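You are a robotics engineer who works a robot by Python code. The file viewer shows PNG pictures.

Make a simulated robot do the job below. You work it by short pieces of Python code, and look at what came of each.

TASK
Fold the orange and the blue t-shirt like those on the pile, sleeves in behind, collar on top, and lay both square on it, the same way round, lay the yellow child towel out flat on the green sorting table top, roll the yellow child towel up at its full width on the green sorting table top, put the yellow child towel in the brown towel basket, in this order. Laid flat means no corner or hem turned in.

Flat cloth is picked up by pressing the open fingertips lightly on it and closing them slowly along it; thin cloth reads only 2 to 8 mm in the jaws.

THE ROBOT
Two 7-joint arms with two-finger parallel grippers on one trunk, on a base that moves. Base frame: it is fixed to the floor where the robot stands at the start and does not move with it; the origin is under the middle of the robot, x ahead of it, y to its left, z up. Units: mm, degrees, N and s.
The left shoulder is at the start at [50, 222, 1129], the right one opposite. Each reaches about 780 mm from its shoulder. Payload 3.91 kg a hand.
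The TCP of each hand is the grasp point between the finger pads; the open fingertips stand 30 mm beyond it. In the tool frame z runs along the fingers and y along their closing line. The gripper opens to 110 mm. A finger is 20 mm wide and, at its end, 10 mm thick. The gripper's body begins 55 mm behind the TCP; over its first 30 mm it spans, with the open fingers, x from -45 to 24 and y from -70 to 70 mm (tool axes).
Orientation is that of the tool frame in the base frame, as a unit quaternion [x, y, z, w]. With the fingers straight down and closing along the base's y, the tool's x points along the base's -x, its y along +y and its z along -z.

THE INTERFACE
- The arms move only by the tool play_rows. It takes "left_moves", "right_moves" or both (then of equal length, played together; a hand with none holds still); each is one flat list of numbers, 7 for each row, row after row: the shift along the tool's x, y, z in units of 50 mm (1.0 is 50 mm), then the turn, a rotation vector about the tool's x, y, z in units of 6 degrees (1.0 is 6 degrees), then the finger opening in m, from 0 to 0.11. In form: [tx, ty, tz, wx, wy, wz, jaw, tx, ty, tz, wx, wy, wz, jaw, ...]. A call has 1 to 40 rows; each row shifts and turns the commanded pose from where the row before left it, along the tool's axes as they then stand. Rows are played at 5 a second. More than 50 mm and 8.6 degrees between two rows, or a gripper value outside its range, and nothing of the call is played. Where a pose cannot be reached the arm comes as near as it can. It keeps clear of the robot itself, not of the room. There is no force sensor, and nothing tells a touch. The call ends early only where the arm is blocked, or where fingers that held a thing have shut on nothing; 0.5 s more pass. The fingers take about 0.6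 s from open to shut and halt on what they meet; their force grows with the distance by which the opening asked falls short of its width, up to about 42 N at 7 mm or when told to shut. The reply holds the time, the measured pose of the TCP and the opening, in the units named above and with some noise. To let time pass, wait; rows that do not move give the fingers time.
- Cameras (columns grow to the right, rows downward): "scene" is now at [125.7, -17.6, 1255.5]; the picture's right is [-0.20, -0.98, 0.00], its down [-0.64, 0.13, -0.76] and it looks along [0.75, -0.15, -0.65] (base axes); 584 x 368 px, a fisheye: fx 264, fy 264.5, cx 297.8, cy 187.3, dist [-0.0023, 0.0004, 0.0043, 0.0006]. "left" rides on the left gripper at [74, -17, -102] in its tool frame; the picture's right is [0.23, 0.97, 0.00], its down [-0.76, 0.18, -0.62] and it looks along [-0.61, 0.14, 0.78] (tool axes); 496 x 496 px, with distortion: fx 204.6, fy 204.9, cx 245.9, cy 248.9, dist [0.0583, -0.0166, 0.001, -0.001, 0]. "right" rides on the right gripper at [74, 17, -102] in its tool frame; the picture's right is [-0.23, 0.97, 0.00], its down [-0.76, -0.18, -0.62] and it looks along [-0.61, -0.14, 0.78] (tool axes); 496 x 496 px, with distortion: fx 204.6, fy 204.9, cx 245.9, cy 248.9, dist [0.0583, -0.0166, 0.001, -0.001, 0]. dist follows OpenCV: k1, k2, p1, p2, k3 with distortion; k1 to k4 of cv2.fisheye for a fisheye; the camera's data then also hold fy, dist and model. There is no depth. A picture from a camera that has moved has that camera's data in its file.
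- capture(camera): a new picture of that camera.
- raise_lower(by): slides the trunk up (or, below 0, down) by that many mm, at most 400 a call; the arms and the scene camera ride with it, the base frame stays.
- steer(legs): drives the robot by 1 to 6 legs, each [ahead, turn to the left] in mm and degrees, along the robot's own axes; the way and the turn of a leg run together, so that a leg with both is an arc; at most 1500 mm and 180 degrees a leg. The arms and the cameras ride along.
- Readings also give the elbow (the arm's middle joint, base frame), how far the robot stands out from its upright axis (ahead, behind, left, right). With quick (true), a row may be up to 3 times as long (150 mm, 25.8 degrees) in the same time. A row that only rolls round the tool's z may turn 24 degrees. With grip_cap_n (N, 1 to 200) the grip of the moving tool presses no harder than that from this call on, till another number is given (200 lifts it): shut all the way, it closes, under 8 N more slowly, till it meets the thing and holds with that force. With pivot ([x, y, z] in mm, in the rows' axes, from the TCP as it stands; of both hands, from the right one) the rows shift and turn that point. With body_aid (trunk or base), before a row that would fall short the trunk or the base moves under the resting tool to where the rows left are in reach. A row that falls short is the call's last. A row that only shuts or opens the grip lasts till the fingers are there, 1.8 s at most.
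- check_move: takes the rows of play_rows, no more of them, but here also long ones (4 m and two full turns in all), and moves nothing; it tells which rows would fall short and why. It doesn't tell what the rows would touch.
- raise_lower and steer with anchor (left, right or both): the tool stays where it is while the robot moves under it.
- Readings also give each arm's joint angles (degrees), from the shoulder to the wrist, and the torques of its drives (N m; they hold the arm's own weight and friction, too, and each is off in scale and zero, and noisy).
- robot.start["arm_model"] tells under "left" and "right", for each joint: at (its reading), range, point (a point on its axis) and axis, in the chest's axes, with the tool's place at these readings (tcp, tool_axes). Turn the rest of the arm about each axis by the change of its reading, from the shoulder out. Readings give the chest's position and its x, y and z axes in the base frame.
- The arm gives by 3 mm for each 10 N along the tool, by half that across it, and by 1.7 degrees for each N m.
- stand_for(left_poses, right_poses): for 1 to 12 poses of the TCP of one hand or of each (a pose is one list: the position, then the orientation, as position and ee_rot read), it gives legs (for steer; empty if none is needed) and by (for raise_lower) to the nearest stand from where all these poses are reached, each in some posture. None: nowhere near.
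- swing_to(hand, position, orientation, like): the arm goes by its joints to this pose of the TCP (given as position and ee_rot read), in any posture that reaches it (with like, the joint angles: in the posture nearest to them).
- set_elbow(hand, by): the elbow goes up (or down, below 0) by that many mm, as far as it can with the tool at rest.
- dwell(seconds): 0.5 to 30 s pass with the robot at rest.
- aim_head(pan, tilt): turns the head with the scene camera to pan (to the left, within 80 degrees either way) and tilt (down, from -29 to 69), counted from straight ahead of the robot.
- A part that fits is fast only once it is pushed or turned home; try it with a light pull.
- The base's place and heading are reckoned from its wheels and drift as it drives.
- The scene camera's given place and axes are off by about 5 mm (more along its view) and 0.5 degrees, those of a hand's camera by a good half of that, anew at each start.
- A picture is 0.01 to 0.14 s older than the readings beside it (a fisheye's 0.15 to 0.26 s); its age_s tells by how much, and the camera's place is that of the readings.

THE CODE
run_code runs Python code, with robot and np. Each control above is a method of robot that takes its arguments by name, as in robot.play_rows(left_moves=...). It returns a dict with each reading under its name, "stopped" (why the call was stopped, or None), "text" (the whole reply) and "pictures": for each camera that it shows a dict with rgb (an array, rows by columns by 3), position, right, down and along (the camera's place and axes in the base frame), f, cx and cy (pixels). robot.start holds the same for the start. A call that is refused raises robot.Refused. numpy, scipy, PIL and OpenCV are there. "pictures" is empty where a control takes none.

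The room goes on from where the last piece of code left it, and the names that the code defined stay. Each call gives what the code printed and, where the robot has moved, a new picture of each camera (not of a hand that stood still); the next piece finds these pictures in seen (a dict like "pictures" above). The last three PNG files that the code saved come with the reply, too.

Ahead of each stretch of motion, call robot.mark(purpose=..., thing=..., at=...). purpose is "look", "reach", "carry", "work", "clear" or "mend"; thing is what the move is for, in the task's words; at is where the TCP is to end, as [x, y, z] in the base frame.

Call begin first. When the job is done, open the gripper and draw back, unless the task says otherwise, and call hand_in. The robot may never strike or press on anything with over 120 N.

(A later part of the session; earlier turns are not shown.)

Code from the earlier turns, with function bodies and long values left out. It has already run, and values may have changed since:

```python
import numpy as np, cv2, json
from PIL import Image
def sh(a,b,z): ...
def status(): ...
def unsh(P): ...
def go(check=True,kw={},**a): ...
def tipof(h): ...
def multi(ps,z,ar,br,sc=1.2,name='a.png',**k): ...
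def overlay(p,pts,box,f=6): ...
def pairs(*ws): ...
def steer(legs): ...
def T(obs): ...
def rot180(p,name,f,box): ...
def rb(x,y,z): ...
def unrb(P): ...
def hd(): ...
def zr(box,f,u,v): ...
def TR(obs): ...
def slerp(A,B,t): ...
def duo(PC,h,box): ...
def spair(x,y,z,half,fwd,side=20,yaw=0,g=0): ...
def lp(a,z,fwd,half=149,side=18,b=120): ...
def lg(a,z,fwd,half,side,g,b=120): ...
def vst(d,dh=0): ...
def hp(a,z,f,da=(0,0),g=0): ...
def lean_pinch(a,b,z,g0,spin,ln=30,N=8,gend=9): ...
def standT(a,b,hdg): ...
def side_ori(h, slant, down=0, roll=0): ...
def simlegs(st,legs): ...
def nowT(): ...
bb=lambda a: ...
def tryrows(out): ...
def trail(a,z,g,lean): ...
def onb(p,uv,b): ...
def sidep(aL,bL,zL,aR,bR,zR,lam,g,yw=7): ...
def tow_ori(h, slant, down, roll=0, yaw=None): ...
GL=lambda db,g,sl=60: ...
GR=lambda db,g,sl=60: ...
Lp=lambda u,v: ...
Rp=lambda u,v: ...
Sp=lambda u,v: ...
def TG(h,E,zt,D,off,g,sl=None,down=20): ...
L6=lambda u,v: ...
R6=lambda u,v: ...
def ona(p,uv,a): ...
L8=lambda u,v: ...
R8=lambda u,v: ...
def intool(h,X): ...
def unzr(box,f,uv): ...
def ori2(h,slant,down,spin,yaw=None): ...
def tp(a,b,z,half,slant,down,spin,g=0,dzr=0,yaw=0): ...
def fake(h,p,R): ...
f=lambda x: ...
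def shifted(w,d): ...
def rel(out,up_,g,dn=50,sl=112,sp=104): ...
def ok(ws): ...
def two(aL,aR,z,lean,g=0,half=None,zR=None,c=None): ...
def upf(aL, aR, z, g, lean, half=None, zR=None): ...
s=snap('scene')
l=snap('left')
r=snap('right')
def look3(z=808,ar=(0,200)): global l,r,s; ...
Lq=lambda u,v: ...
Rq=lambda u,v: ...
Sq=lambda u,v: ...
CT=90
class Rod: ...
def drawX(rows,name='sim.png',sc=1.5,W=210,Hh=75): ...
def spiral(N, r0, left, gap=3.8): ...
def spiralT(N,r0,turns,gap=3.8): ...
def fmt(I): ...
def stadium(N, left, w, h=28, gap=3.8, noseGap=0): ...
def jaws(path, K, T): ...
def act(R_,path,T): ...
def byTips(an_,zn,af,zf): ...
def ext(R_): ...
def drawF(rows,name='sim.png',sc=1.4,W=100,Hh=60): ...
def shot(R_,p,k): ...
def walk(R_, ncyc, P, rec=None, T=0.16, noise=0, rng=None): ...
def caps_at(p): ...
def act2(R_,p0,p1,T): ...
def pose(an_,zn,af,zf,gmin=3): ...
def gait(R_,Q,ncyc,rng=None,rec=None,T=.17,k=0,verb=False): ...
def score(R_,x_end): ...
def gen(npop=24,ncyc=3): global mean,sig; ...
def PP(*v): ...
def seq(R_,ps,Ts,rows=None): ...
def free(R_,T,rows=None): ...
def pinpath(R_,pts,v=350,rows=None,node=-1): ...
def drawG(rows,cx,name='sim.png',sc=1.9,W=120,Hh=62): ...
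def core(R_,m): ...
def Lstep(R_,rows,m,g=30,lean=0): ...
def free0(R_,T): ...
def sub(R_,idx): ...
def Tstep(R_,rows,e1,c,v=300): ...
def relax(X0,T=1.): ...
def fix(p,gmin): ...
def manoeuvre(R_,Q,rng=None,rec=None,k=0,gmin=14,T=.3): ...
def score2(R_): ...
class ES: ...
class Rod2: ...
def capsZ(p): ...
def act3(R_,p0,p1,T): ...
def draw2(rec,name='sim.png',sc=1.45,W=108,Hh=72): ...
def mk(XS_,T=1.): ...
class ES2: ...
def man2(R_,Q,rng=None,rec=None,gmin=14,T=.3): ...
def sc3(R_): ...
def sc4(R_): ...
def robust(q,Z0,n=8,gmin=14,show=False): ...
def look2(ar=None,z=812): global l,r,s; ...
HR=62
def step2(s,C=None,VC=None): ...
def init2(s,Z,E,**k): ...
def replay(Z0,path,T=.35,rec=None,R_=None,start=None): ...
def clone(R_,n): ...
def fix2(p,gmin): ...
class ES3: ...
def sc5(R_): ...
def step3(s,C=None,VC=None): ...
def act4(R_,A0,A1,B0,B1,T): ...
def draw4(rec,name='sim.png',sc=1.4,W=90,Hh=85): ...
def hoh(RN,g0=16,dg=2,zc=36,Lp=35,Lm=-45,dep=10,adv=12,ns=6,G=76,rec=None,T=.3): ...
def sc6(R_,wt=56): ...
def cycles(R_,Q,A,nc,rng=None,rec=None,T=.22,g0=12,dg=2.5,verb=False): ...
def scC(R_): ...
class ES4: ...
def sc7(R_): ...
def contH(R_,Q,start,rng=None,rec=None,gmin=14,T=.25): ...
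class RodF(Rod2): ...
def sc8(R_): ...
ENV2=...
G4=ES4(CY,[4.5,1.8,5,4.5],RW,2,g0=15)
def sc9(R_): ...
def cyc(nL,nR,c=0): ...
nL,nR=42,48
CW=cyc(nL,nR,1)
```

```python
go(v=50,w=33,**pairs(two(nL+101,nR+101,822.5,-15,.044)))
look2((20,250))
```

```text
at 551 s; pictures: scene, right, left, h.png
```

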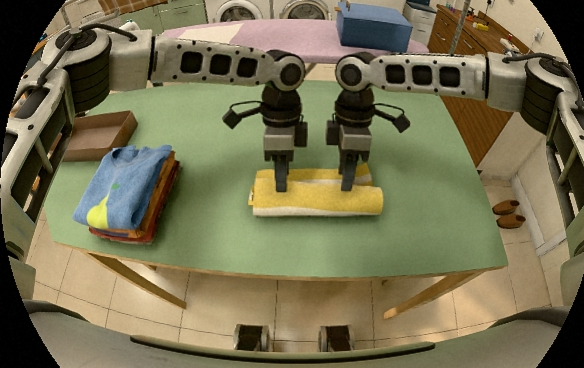

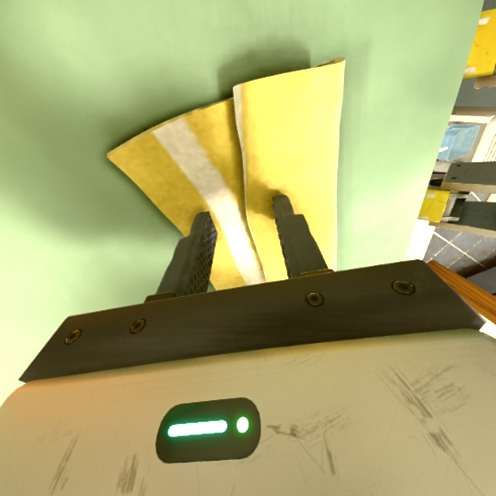

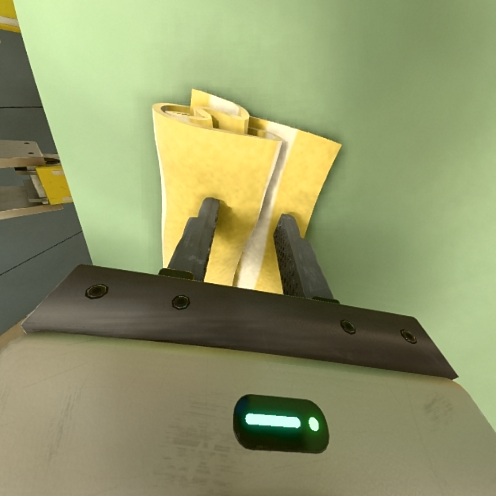

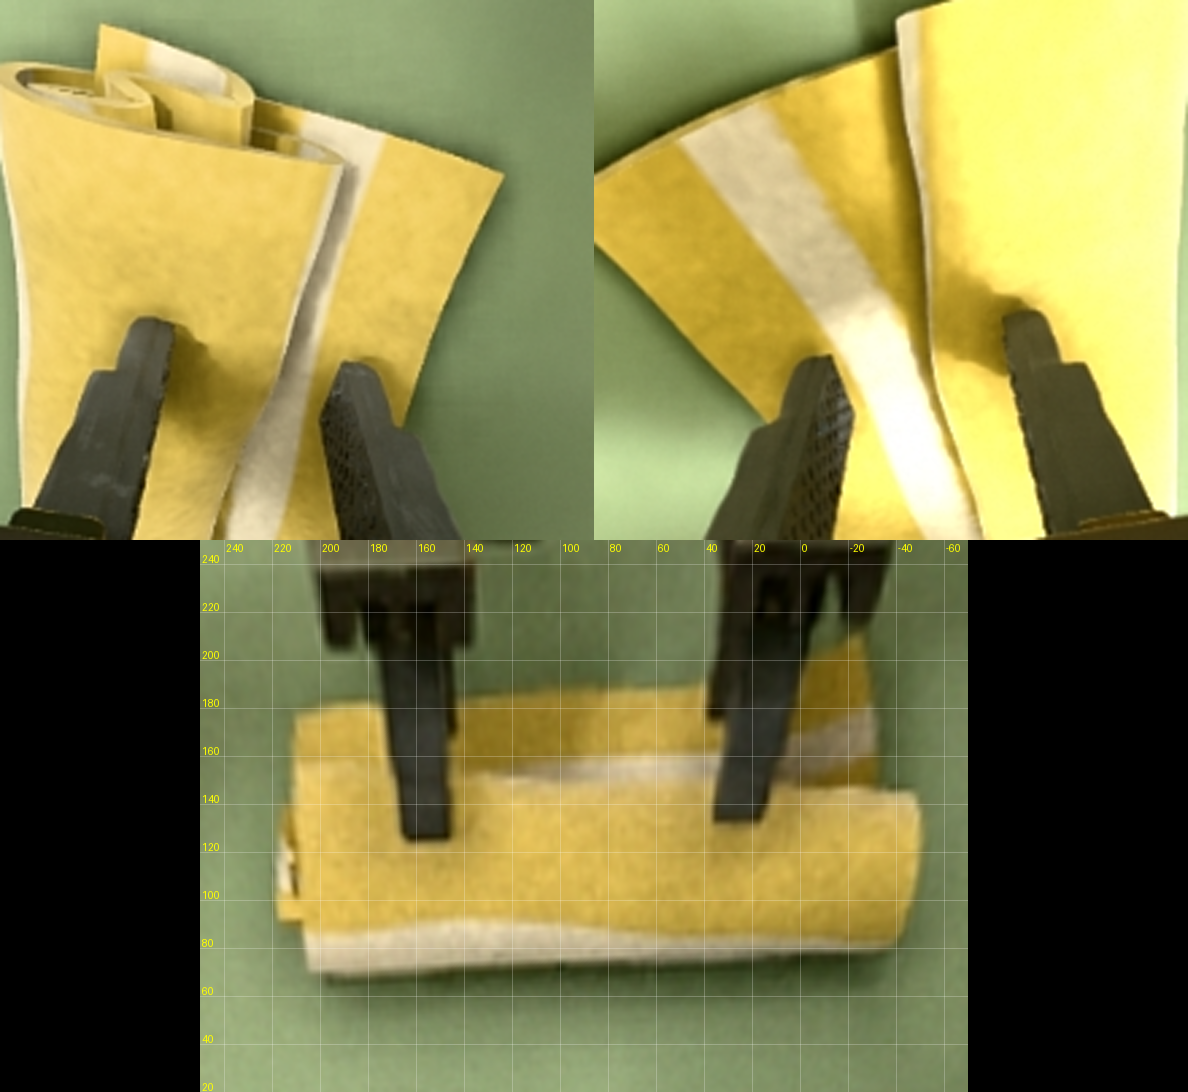

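```python
look2()
print(status())
print(tipof('left'),tipof('right'))
```

```text
left [523.1, -143.0, 852.7] cmd [ 523.3 -143.   851.5] gap 42.7 q [95.6, 8.4, -117.2, 76.2, 116.3, -73.8, -33.3] elb [454.0, 90.0, 1149.0] tq [14.01, 1.11, 6.15, -1.05, 0.04, -0.12, 0.06]
right [516.0, -267.0, 852.2] cmd [ 515.5 -266.9  851.5] gap 42.5 q [93.3, 24.0, -112.9, 85.0, 108.9, -76.6, -32.4] elb [395.0, -482.0, 1138.0] tq [12.37, 0.31, 5.93, -0.96, 0.1, -0.07, -0.04]
t 551.5 base [89.6, -133.8, -4.1] chest [90.6, -132.7, 1129.2] head [0.0, 53.9]
None
[ 515.5 -142.2  822.5] [ 507.8 -266.1  822.5]
at 551 s; pictures: h.png
```

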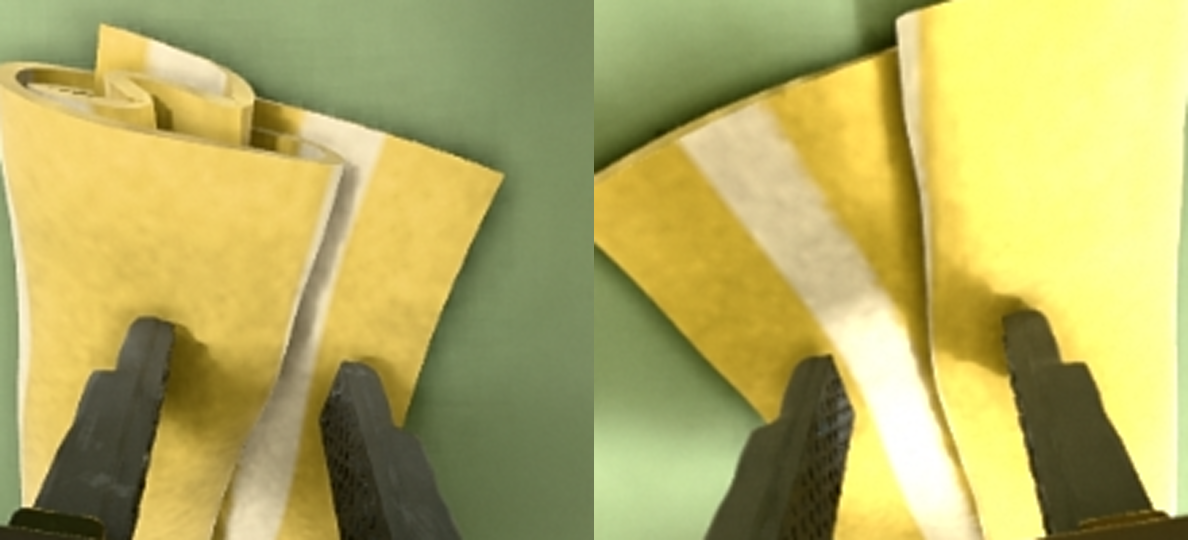

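```python
Image.fromarray(np.hstack([cv2.resize(l['rgb'],None,fx=1.5,fy=1.5,interpolation=cv2.INTER_CUBIC),cv2.resize(r['rgb'],None,fx=1.5,fy=1.5,interpolation=cv2.INTER_CUBIC)])).save('b.png')
Image.fromarray(cv2.resize(s['rgb'],None,fx=2.2,fy=2.2,interpolation=cv2.INTER_CUBIC)).save('c.png')
multi([l,r],812,(20,230),(-70,245),2.4,'a.png',grid=20)
for w in CW: print([np.round(unsh(x[0] if isinstance(x,tuple) else x),1) if False else None for x in w][:0], end='')
print(CW[4][0])
```

```text
[][][][][](array([ 550. , -146. ,  852.3]), array([[ 0.1,  1. , -0. ],
       [ 1. , -0.1,  0. ],
       [ 0. , -0. , -1. ]]), 0.0575)
at 551 s; pictures: b.png, c.png, a.png
```

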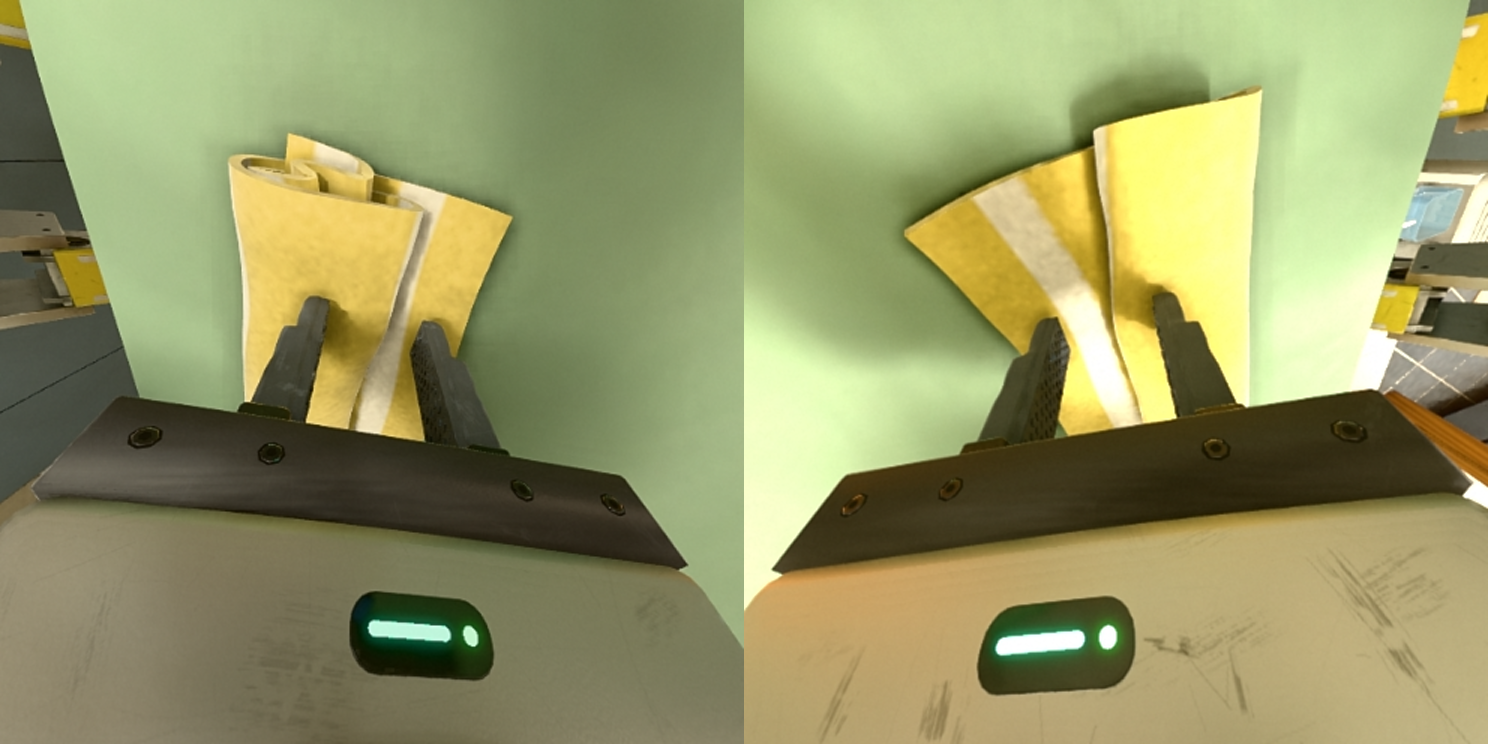

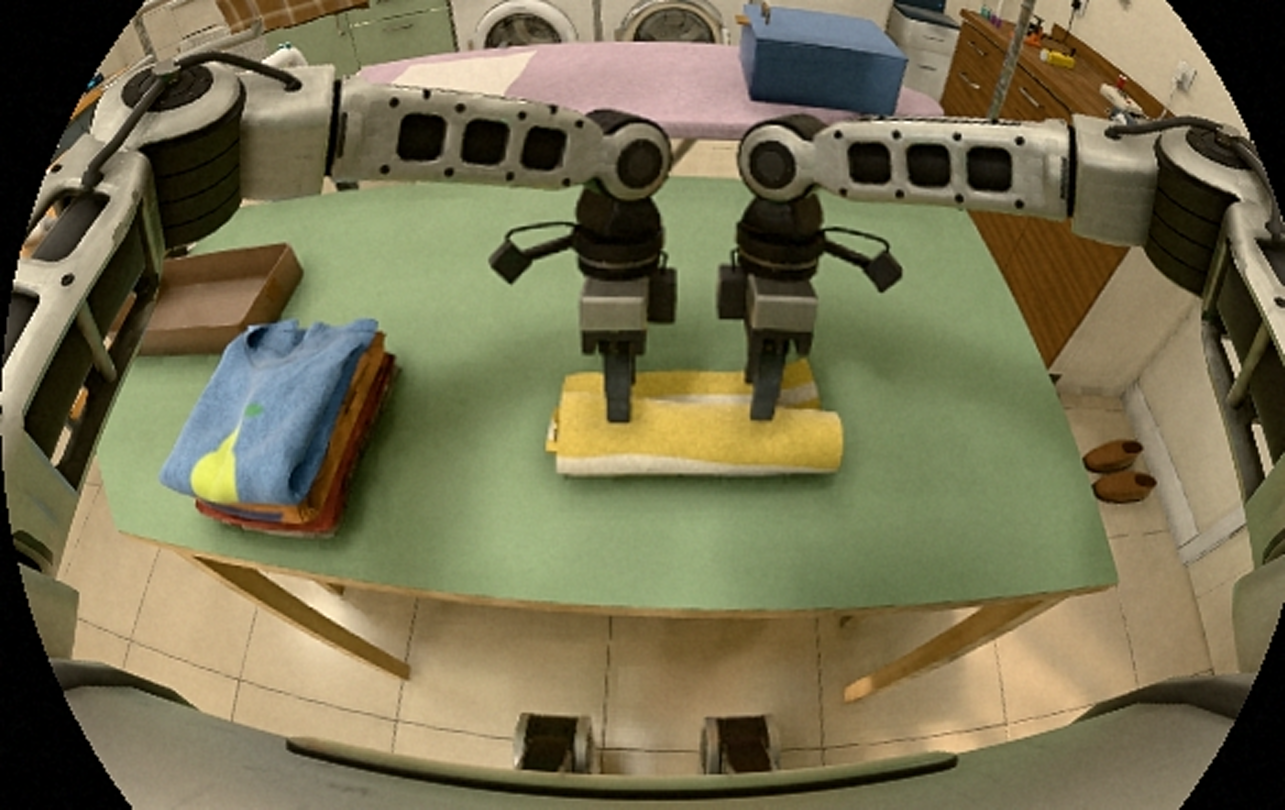

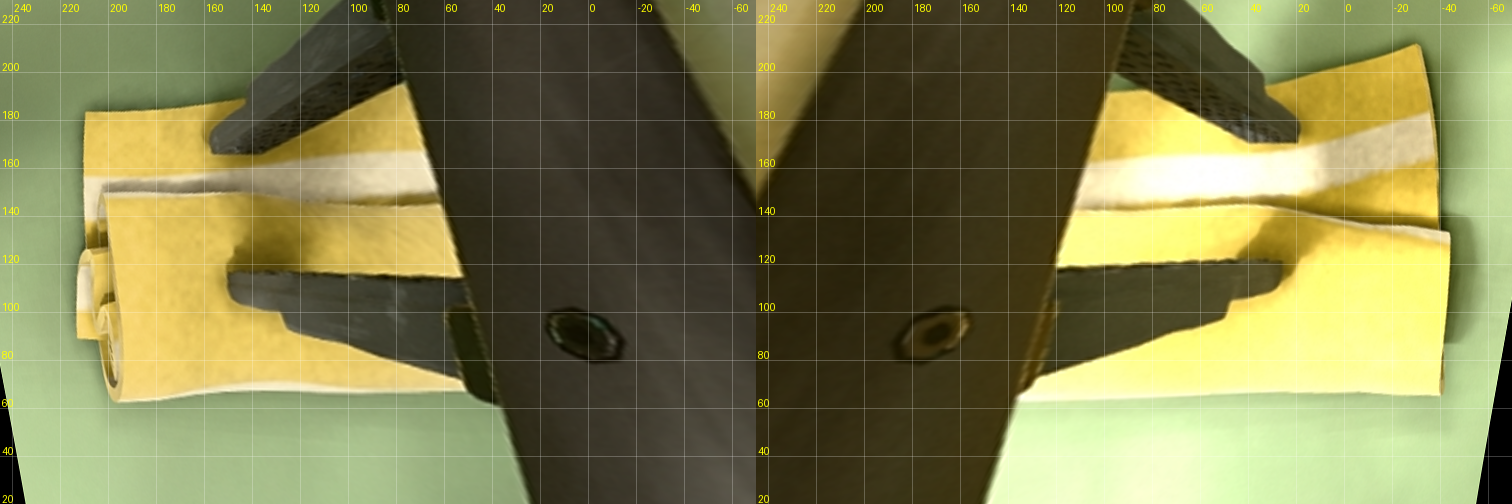

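```python
w=two(166,172,822.3,-6,.054)
robot.mark(purpose='work',thing='yellow child towel',at=[round(float(x)) for x in w[0][0]])
go(v=40,w=25,**pairs(w))
look2()
multi([l,r],812,(20,230),(-70,245),2.4,'a.png',grid=20)
Image.fromarray(cv2.resize(s['rgb'][130:250,220:420],None,fx=5,fy=5,interpolation=cv2.INTER_CUBIC)).save('c.png')
```

```text
at 553 s; pictures: scene, right, left, h.png, a.png, c.png
```

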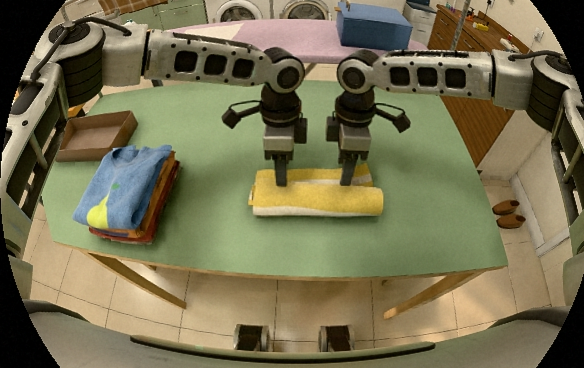

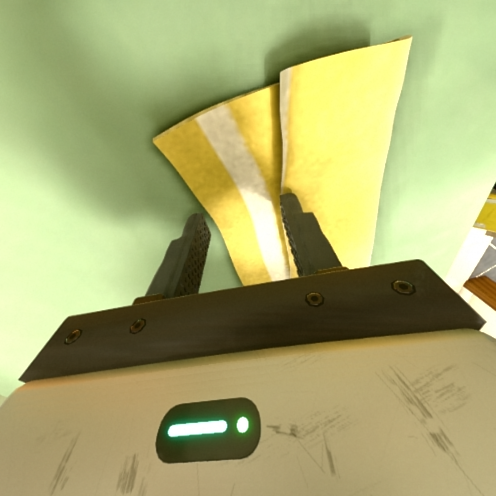

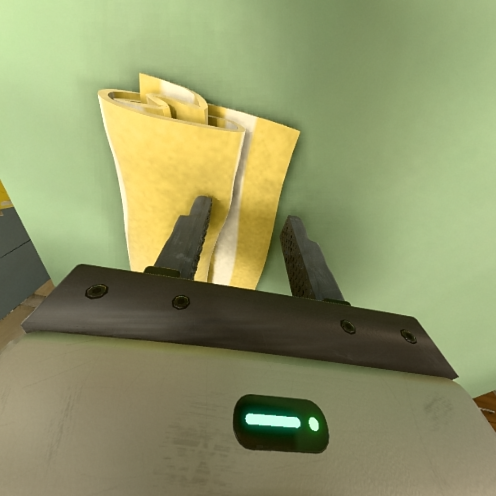

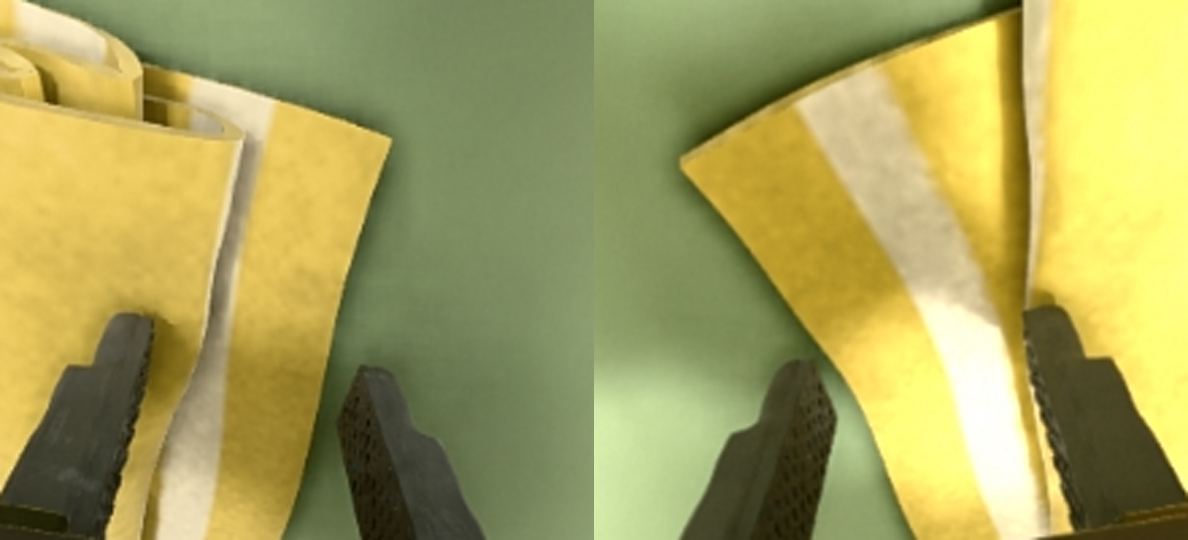

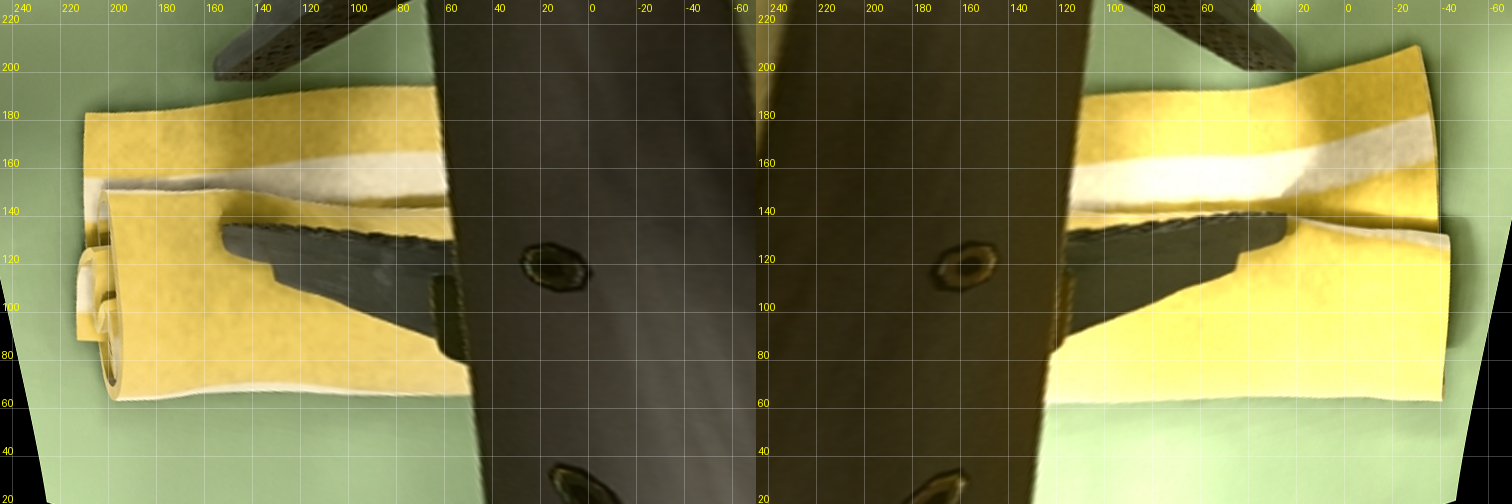

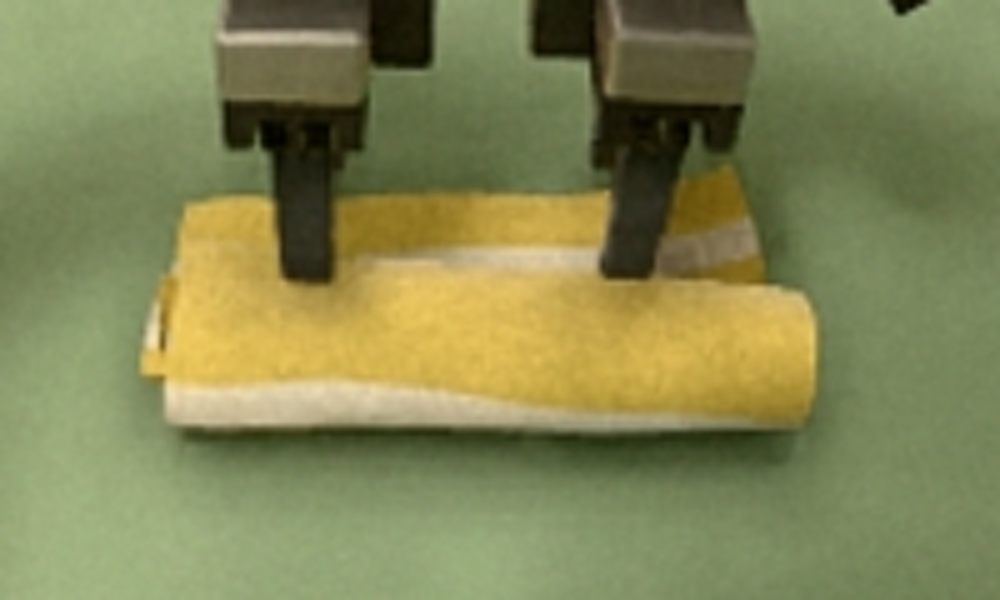

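```python
import time
N_=G4.R.Z.shape[1];print(N_,G4.R.K, G4.kw)
t0=time.time()
XS_=[stadium(N_,106,78,28),stadium(N_,110,70,32),stadium(N_,104,80,26,noseGap=6),stadium(N_,112,72,30,noseGap=4)]
Zs=mk(XS_,.7);print(time.time()-t0)
print(G4.mean.reshape(-1,4).round(1))
```

```text
36 16 {'g0': 15}
2.00/77x29/127 2.00/69x31/148 2.00/75x32/133 2.00/70x33/152
0.26514267921447754
[[ 23.8   6.9 -15.7  57.5]
 [ -3.    4.3   4.3  55.5]
 [ 10.2  27.5  26.1  39.7]
 [ 37.3  26.8 -33.1  21.1]
 [ 59.3  20.1 -29.2  25.8]
 [126.7  20.3  -2.1  55.3]]
at 553 s; pictures: none, as the robot has not moved
```

```python
XS_=[stadium(N_,100,78,28),stadium(N_,92,70,32),stadium(N_,98,80,26,noseGap=6),stadium(N_,92,72,30,noseGap=4)]
Zs=mk(XS_,.7)
def cycpath(n,w,c,low=7.5,back=-3):
    sc=1+.06*c;dz_=1.8*c;dg=2.5*c
    W=[(back,low,4,55+dg),(10,27.5,26,40+dg),(37,27+dz_,-33,21+dg),(59,20.7+dz_,-29,26+dg),(127,20.5+dz_,-2,55+dg)]
    return [(n+w/2,9.5,0,w+15)]+[(n+a*sc,z,L,g) for a,z,L,g in W]
for c in (1,2):
    R_=Rod2(np.tile(Zs,(2,1)),np.r_[ENV2,ENV2[::-1]]);rec=[]
    replay(None,cycpath(0,76,c),T=.35,rec=rec,R_=R_);print(c,R_.txt())
    A=np.array(cycpath(0,76,c)[-1],float)[:,None]*np.ones(R_.K//2);act3(R_,A,A+np.array([0,40,0,0])[:,None],.3);R_.run(.7);rec.append((R_.X,None));print('free',R_.txt())
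    draw4(rec,'sim%d.png'%c,sc=1.3,W=130,Hh=70)
```

```text
2.00/77x30/123 2.45/68x35/120 2.00/75x32/134 2.46/66x38/119
1 2.00/100x46/102 2.48/71x32/81 2.52/77x33/85 2.86/66x37/73 2.01/123x38/86 2.86/68x37/80 2.59/75x33/81 2.60/70x34/81
free 2.00/110x30/120 2.52/68x33/84 2.48/76x35/100 2.58/67x36/87 2.02/136x28/91 2.58/67x35/98 2.56/76x31/84 2.56/68x34/85
2 2.59/81x34/70 2.77/70x35/79 2.57/76x33/78 2.82/66x39/76 2.00/133x37/83 2.87/67x39/77 2.46/74x33/104 2.60/70x35/80
free 2.56/83x31/72 2.56/69x34/88 2.57/76x33/79 2.58/67x36/89 1.50/156x22/95 2.58/67x34/96 2.00/75x30/134 2.54/69x34/83
at 553 s; pictures: sim1.png, sim2.png
```

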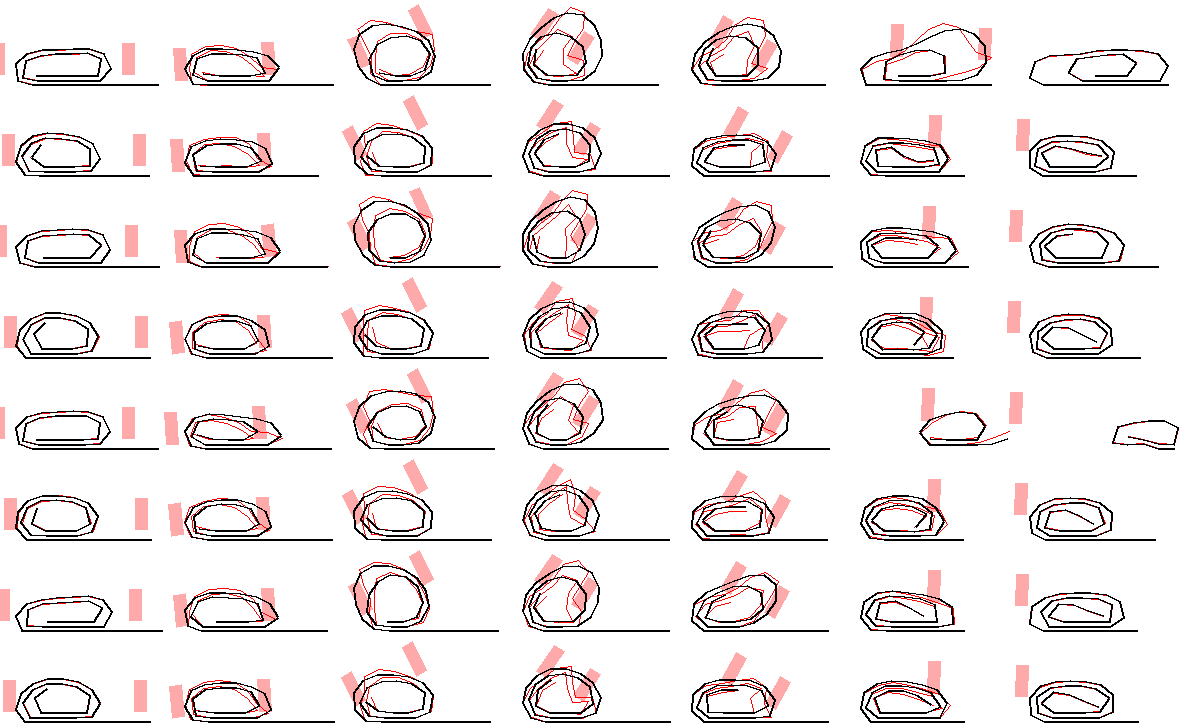

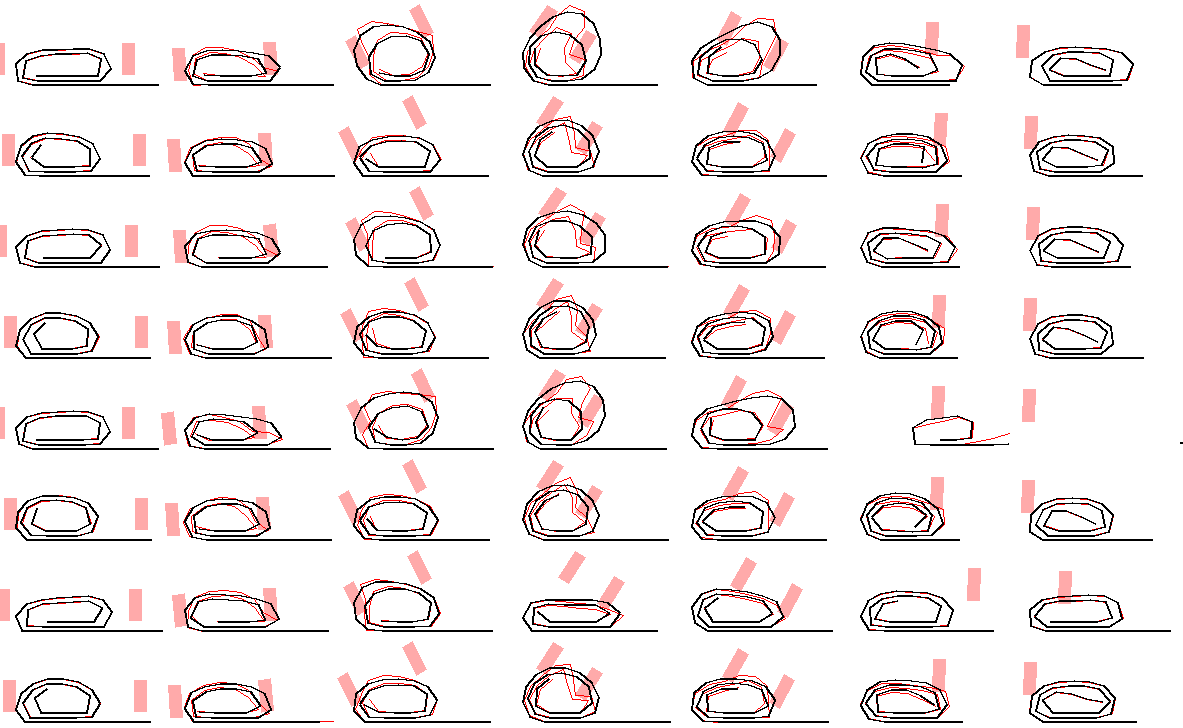

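```python
w=two(109,105,809.5,0,.098)
robot.mark(purpose='reach',thing='yellow child towel',at=[round(float(x)) for x in w[0][0]])
go(v=70,w=25,**pairs(two(164,170,838,-4,.06),two(122,120,842,0,.098),two(109,105,832,0,.098),w))
look2()
multi([l,r],816,(20,230),(-70,245),2.4,'a.png',grid=20)
```

```text
at 555 s; pictures: scene, right, left, h.png, a.png
```

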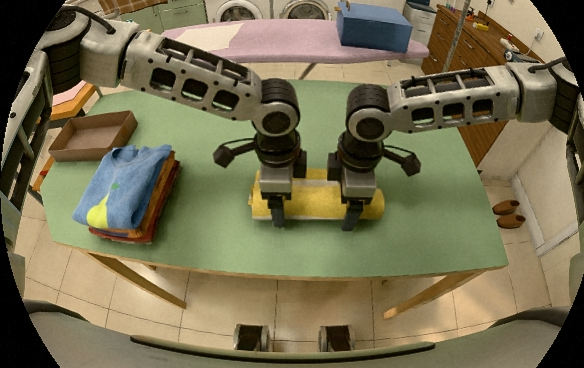

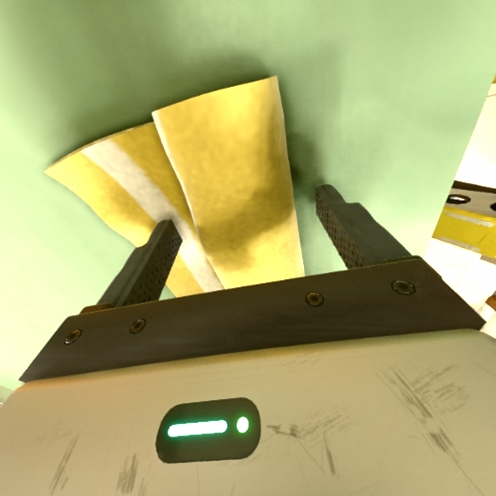

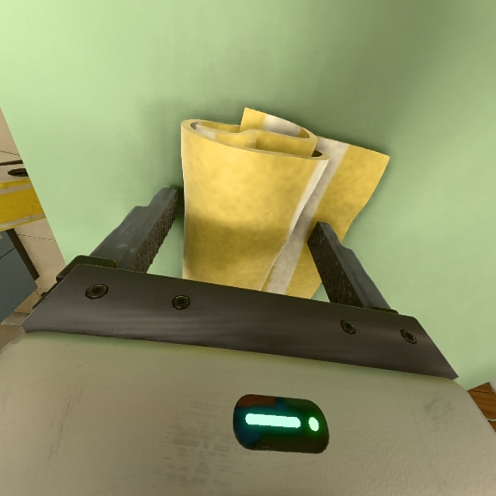

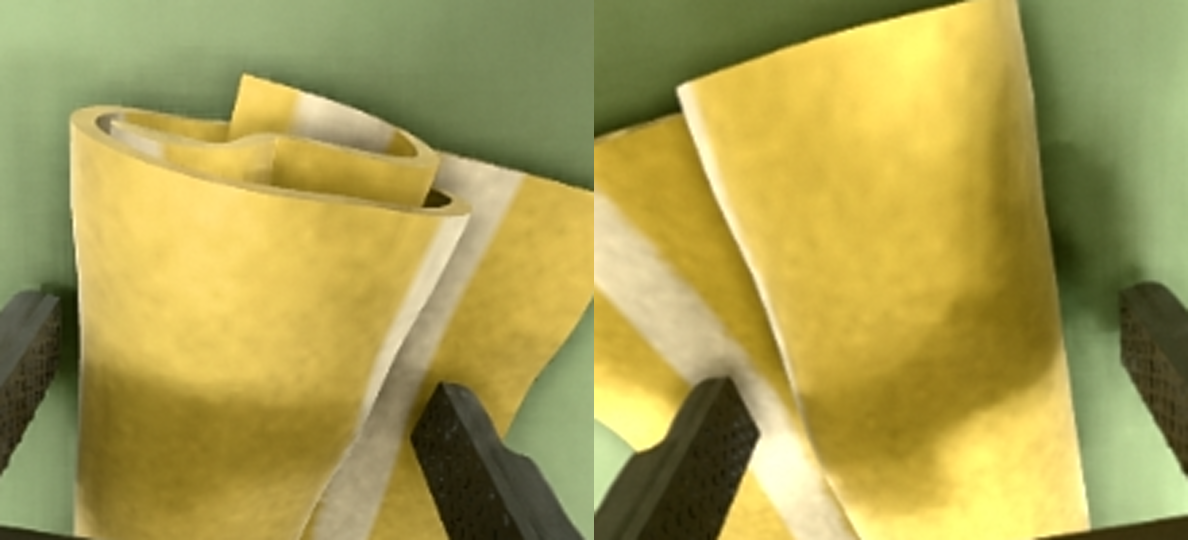

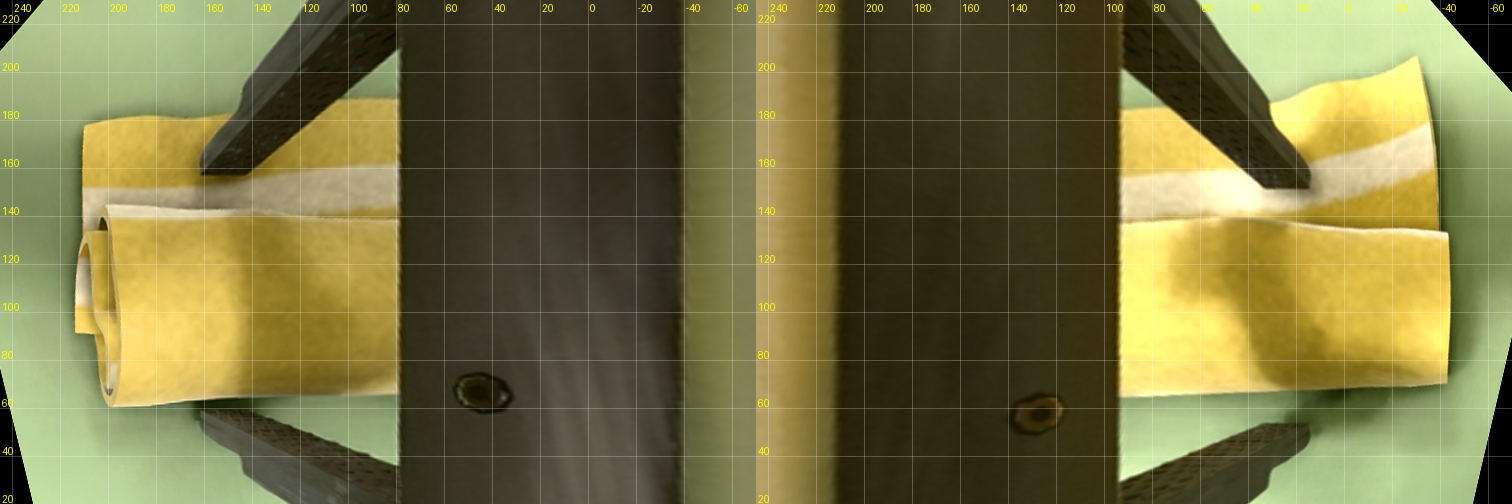

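```python
CW=cyc(65,67,1.3)
robot.mark(purpose='work',thing='yellow child towel',at=[round(float(x)) for x in CW[4][0][0]])
go(v=40,**pairs(CW[0]))
go(v=40,w=28,**pairs(CW[1]))
look2()
multi([l,r],816,(0,210),(-70,245),2.4,'a.png',grid=20)
```

```text
at 558 s; pictures: scene, right, left, h.png, a.png
```

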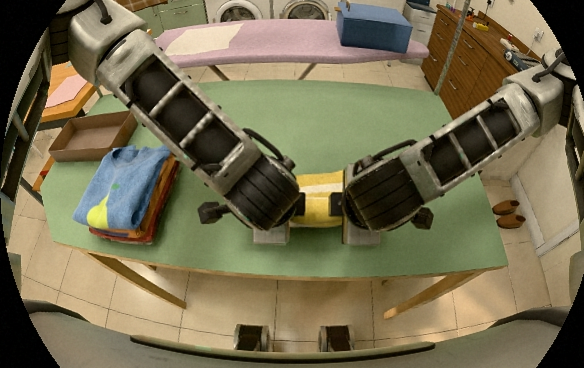

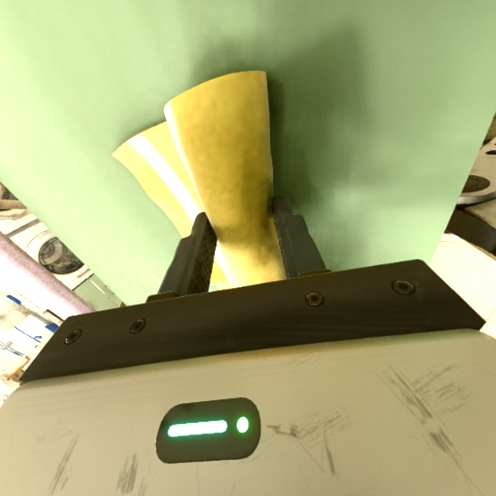

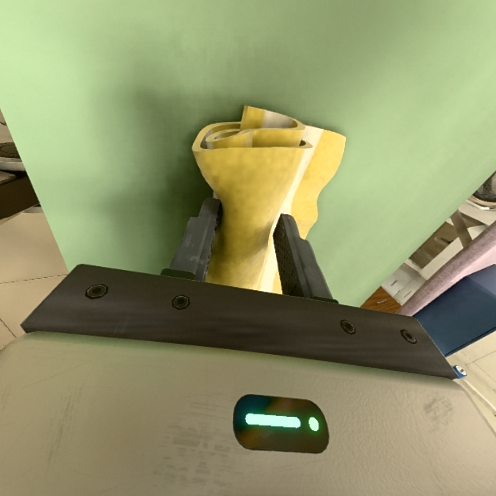

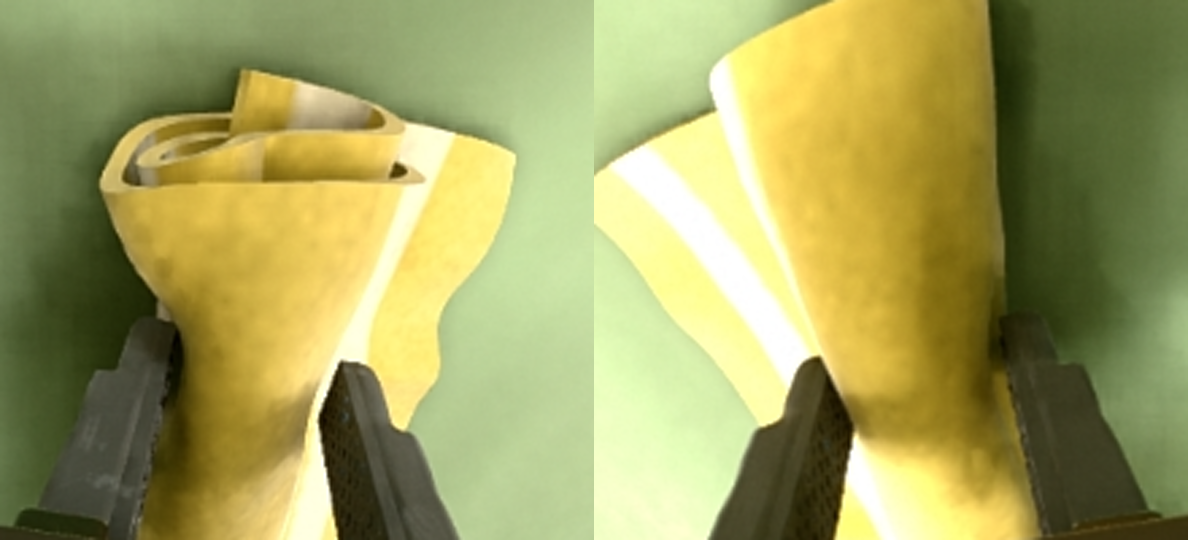

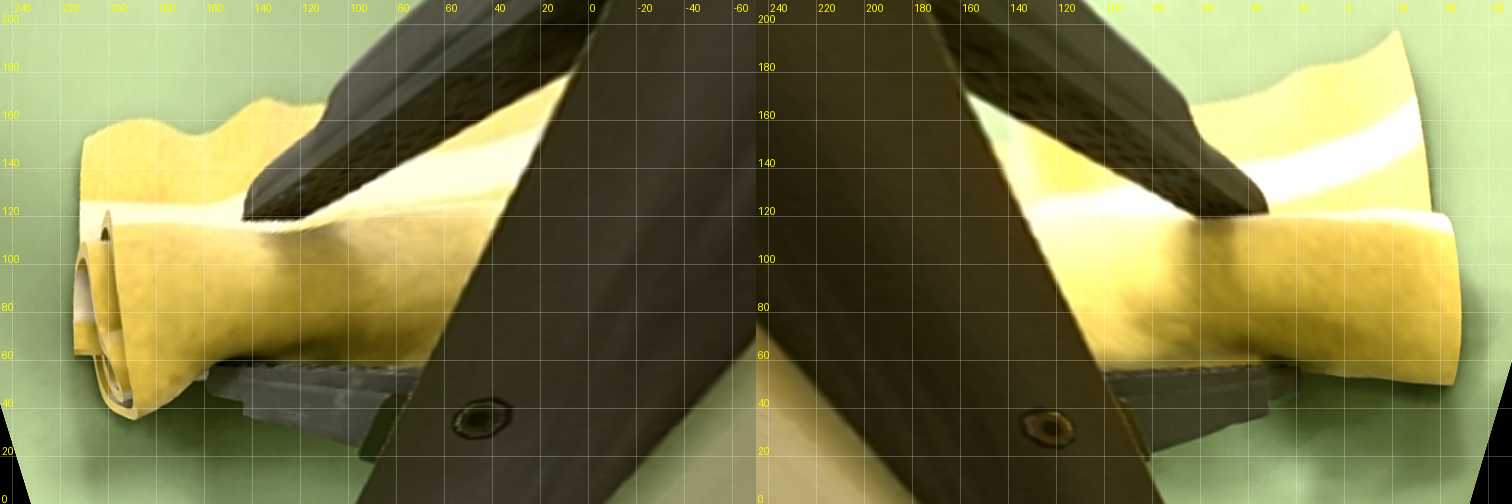

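```python
go(v=50,w=33,lin=True,**pairs(CW[2],CW[3]))
look2()
multi([l,r],816,(0,210),(-70,245),2.4,'a.png',grid=20)
Image.fromarray(cv2.resize(s['rgb'][130:250,220:420],None,fx=5,fy=5,interpolation=cv2.INTER_CUBIC)).save('c.png')
```

```text
at 561 s; pictures: scene, right, left, h.png, a.png, c.png
```

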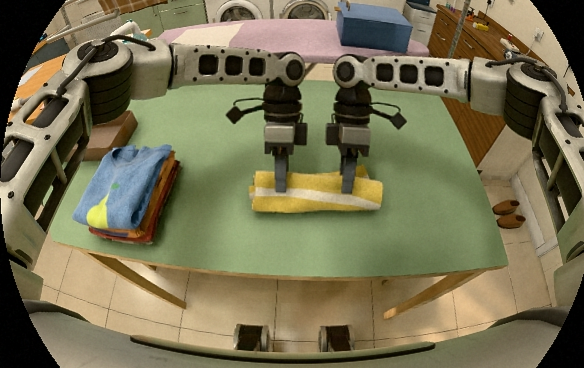

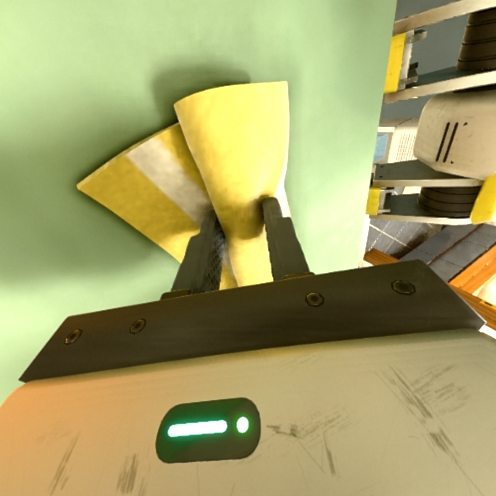

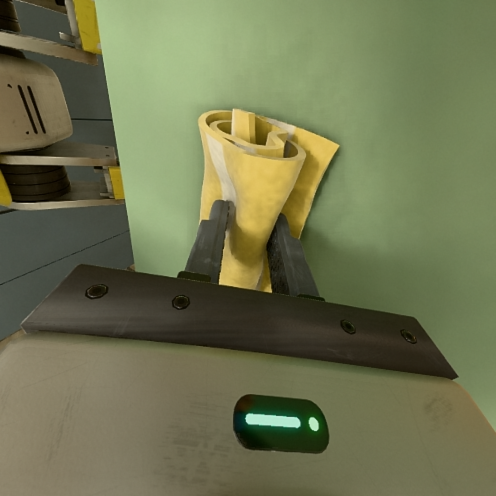

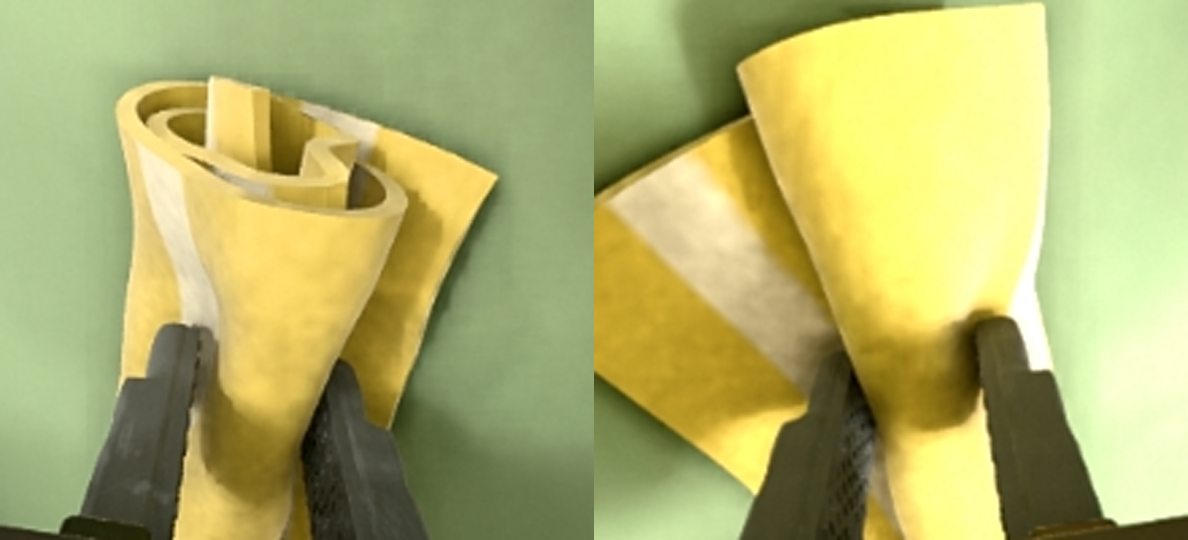

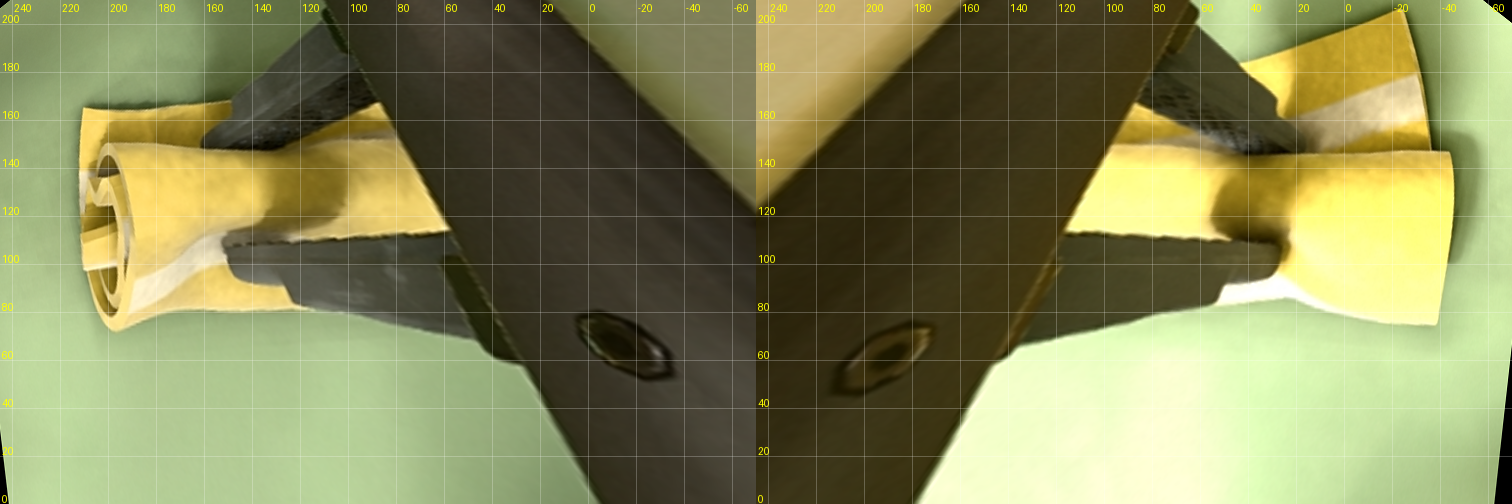

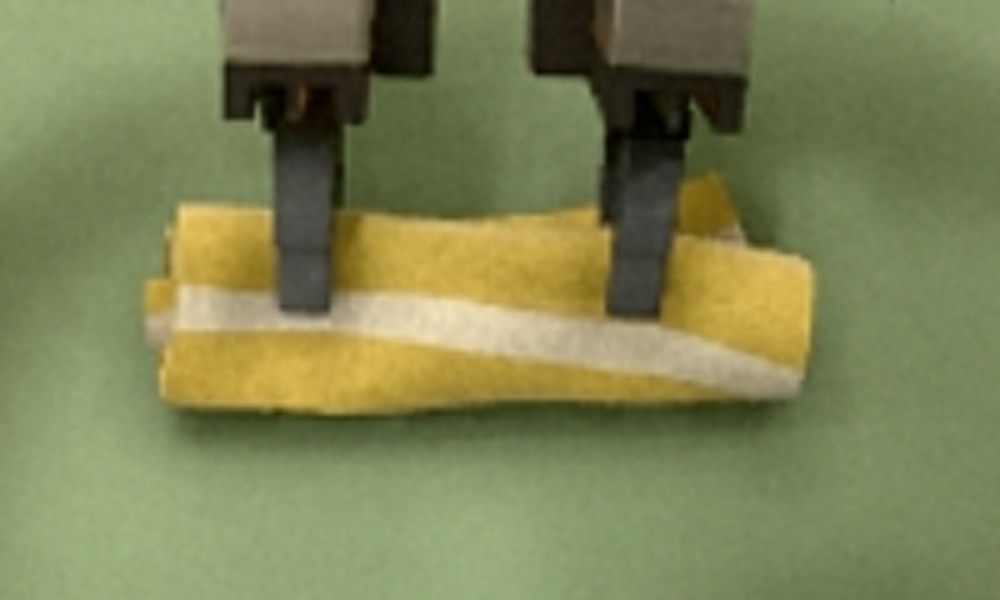

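```python
go(v=40,w=25,**pairs(two(163,169,822.5,-16,.044,zR=821.5)))
look2()
multi([l,r],816,(40,250),(-70,245),2.4,'a.png',grid=20)
Image.fromarray(cv2.resize(s['rgb'][130:250,220:420],None,fx=5,fy=5,interpolation=cv2.INTER_CUBIC)).save('c.png')
```

```text
at 563 s; pictures: scene, right, left, h.png, a.png, c.png
```

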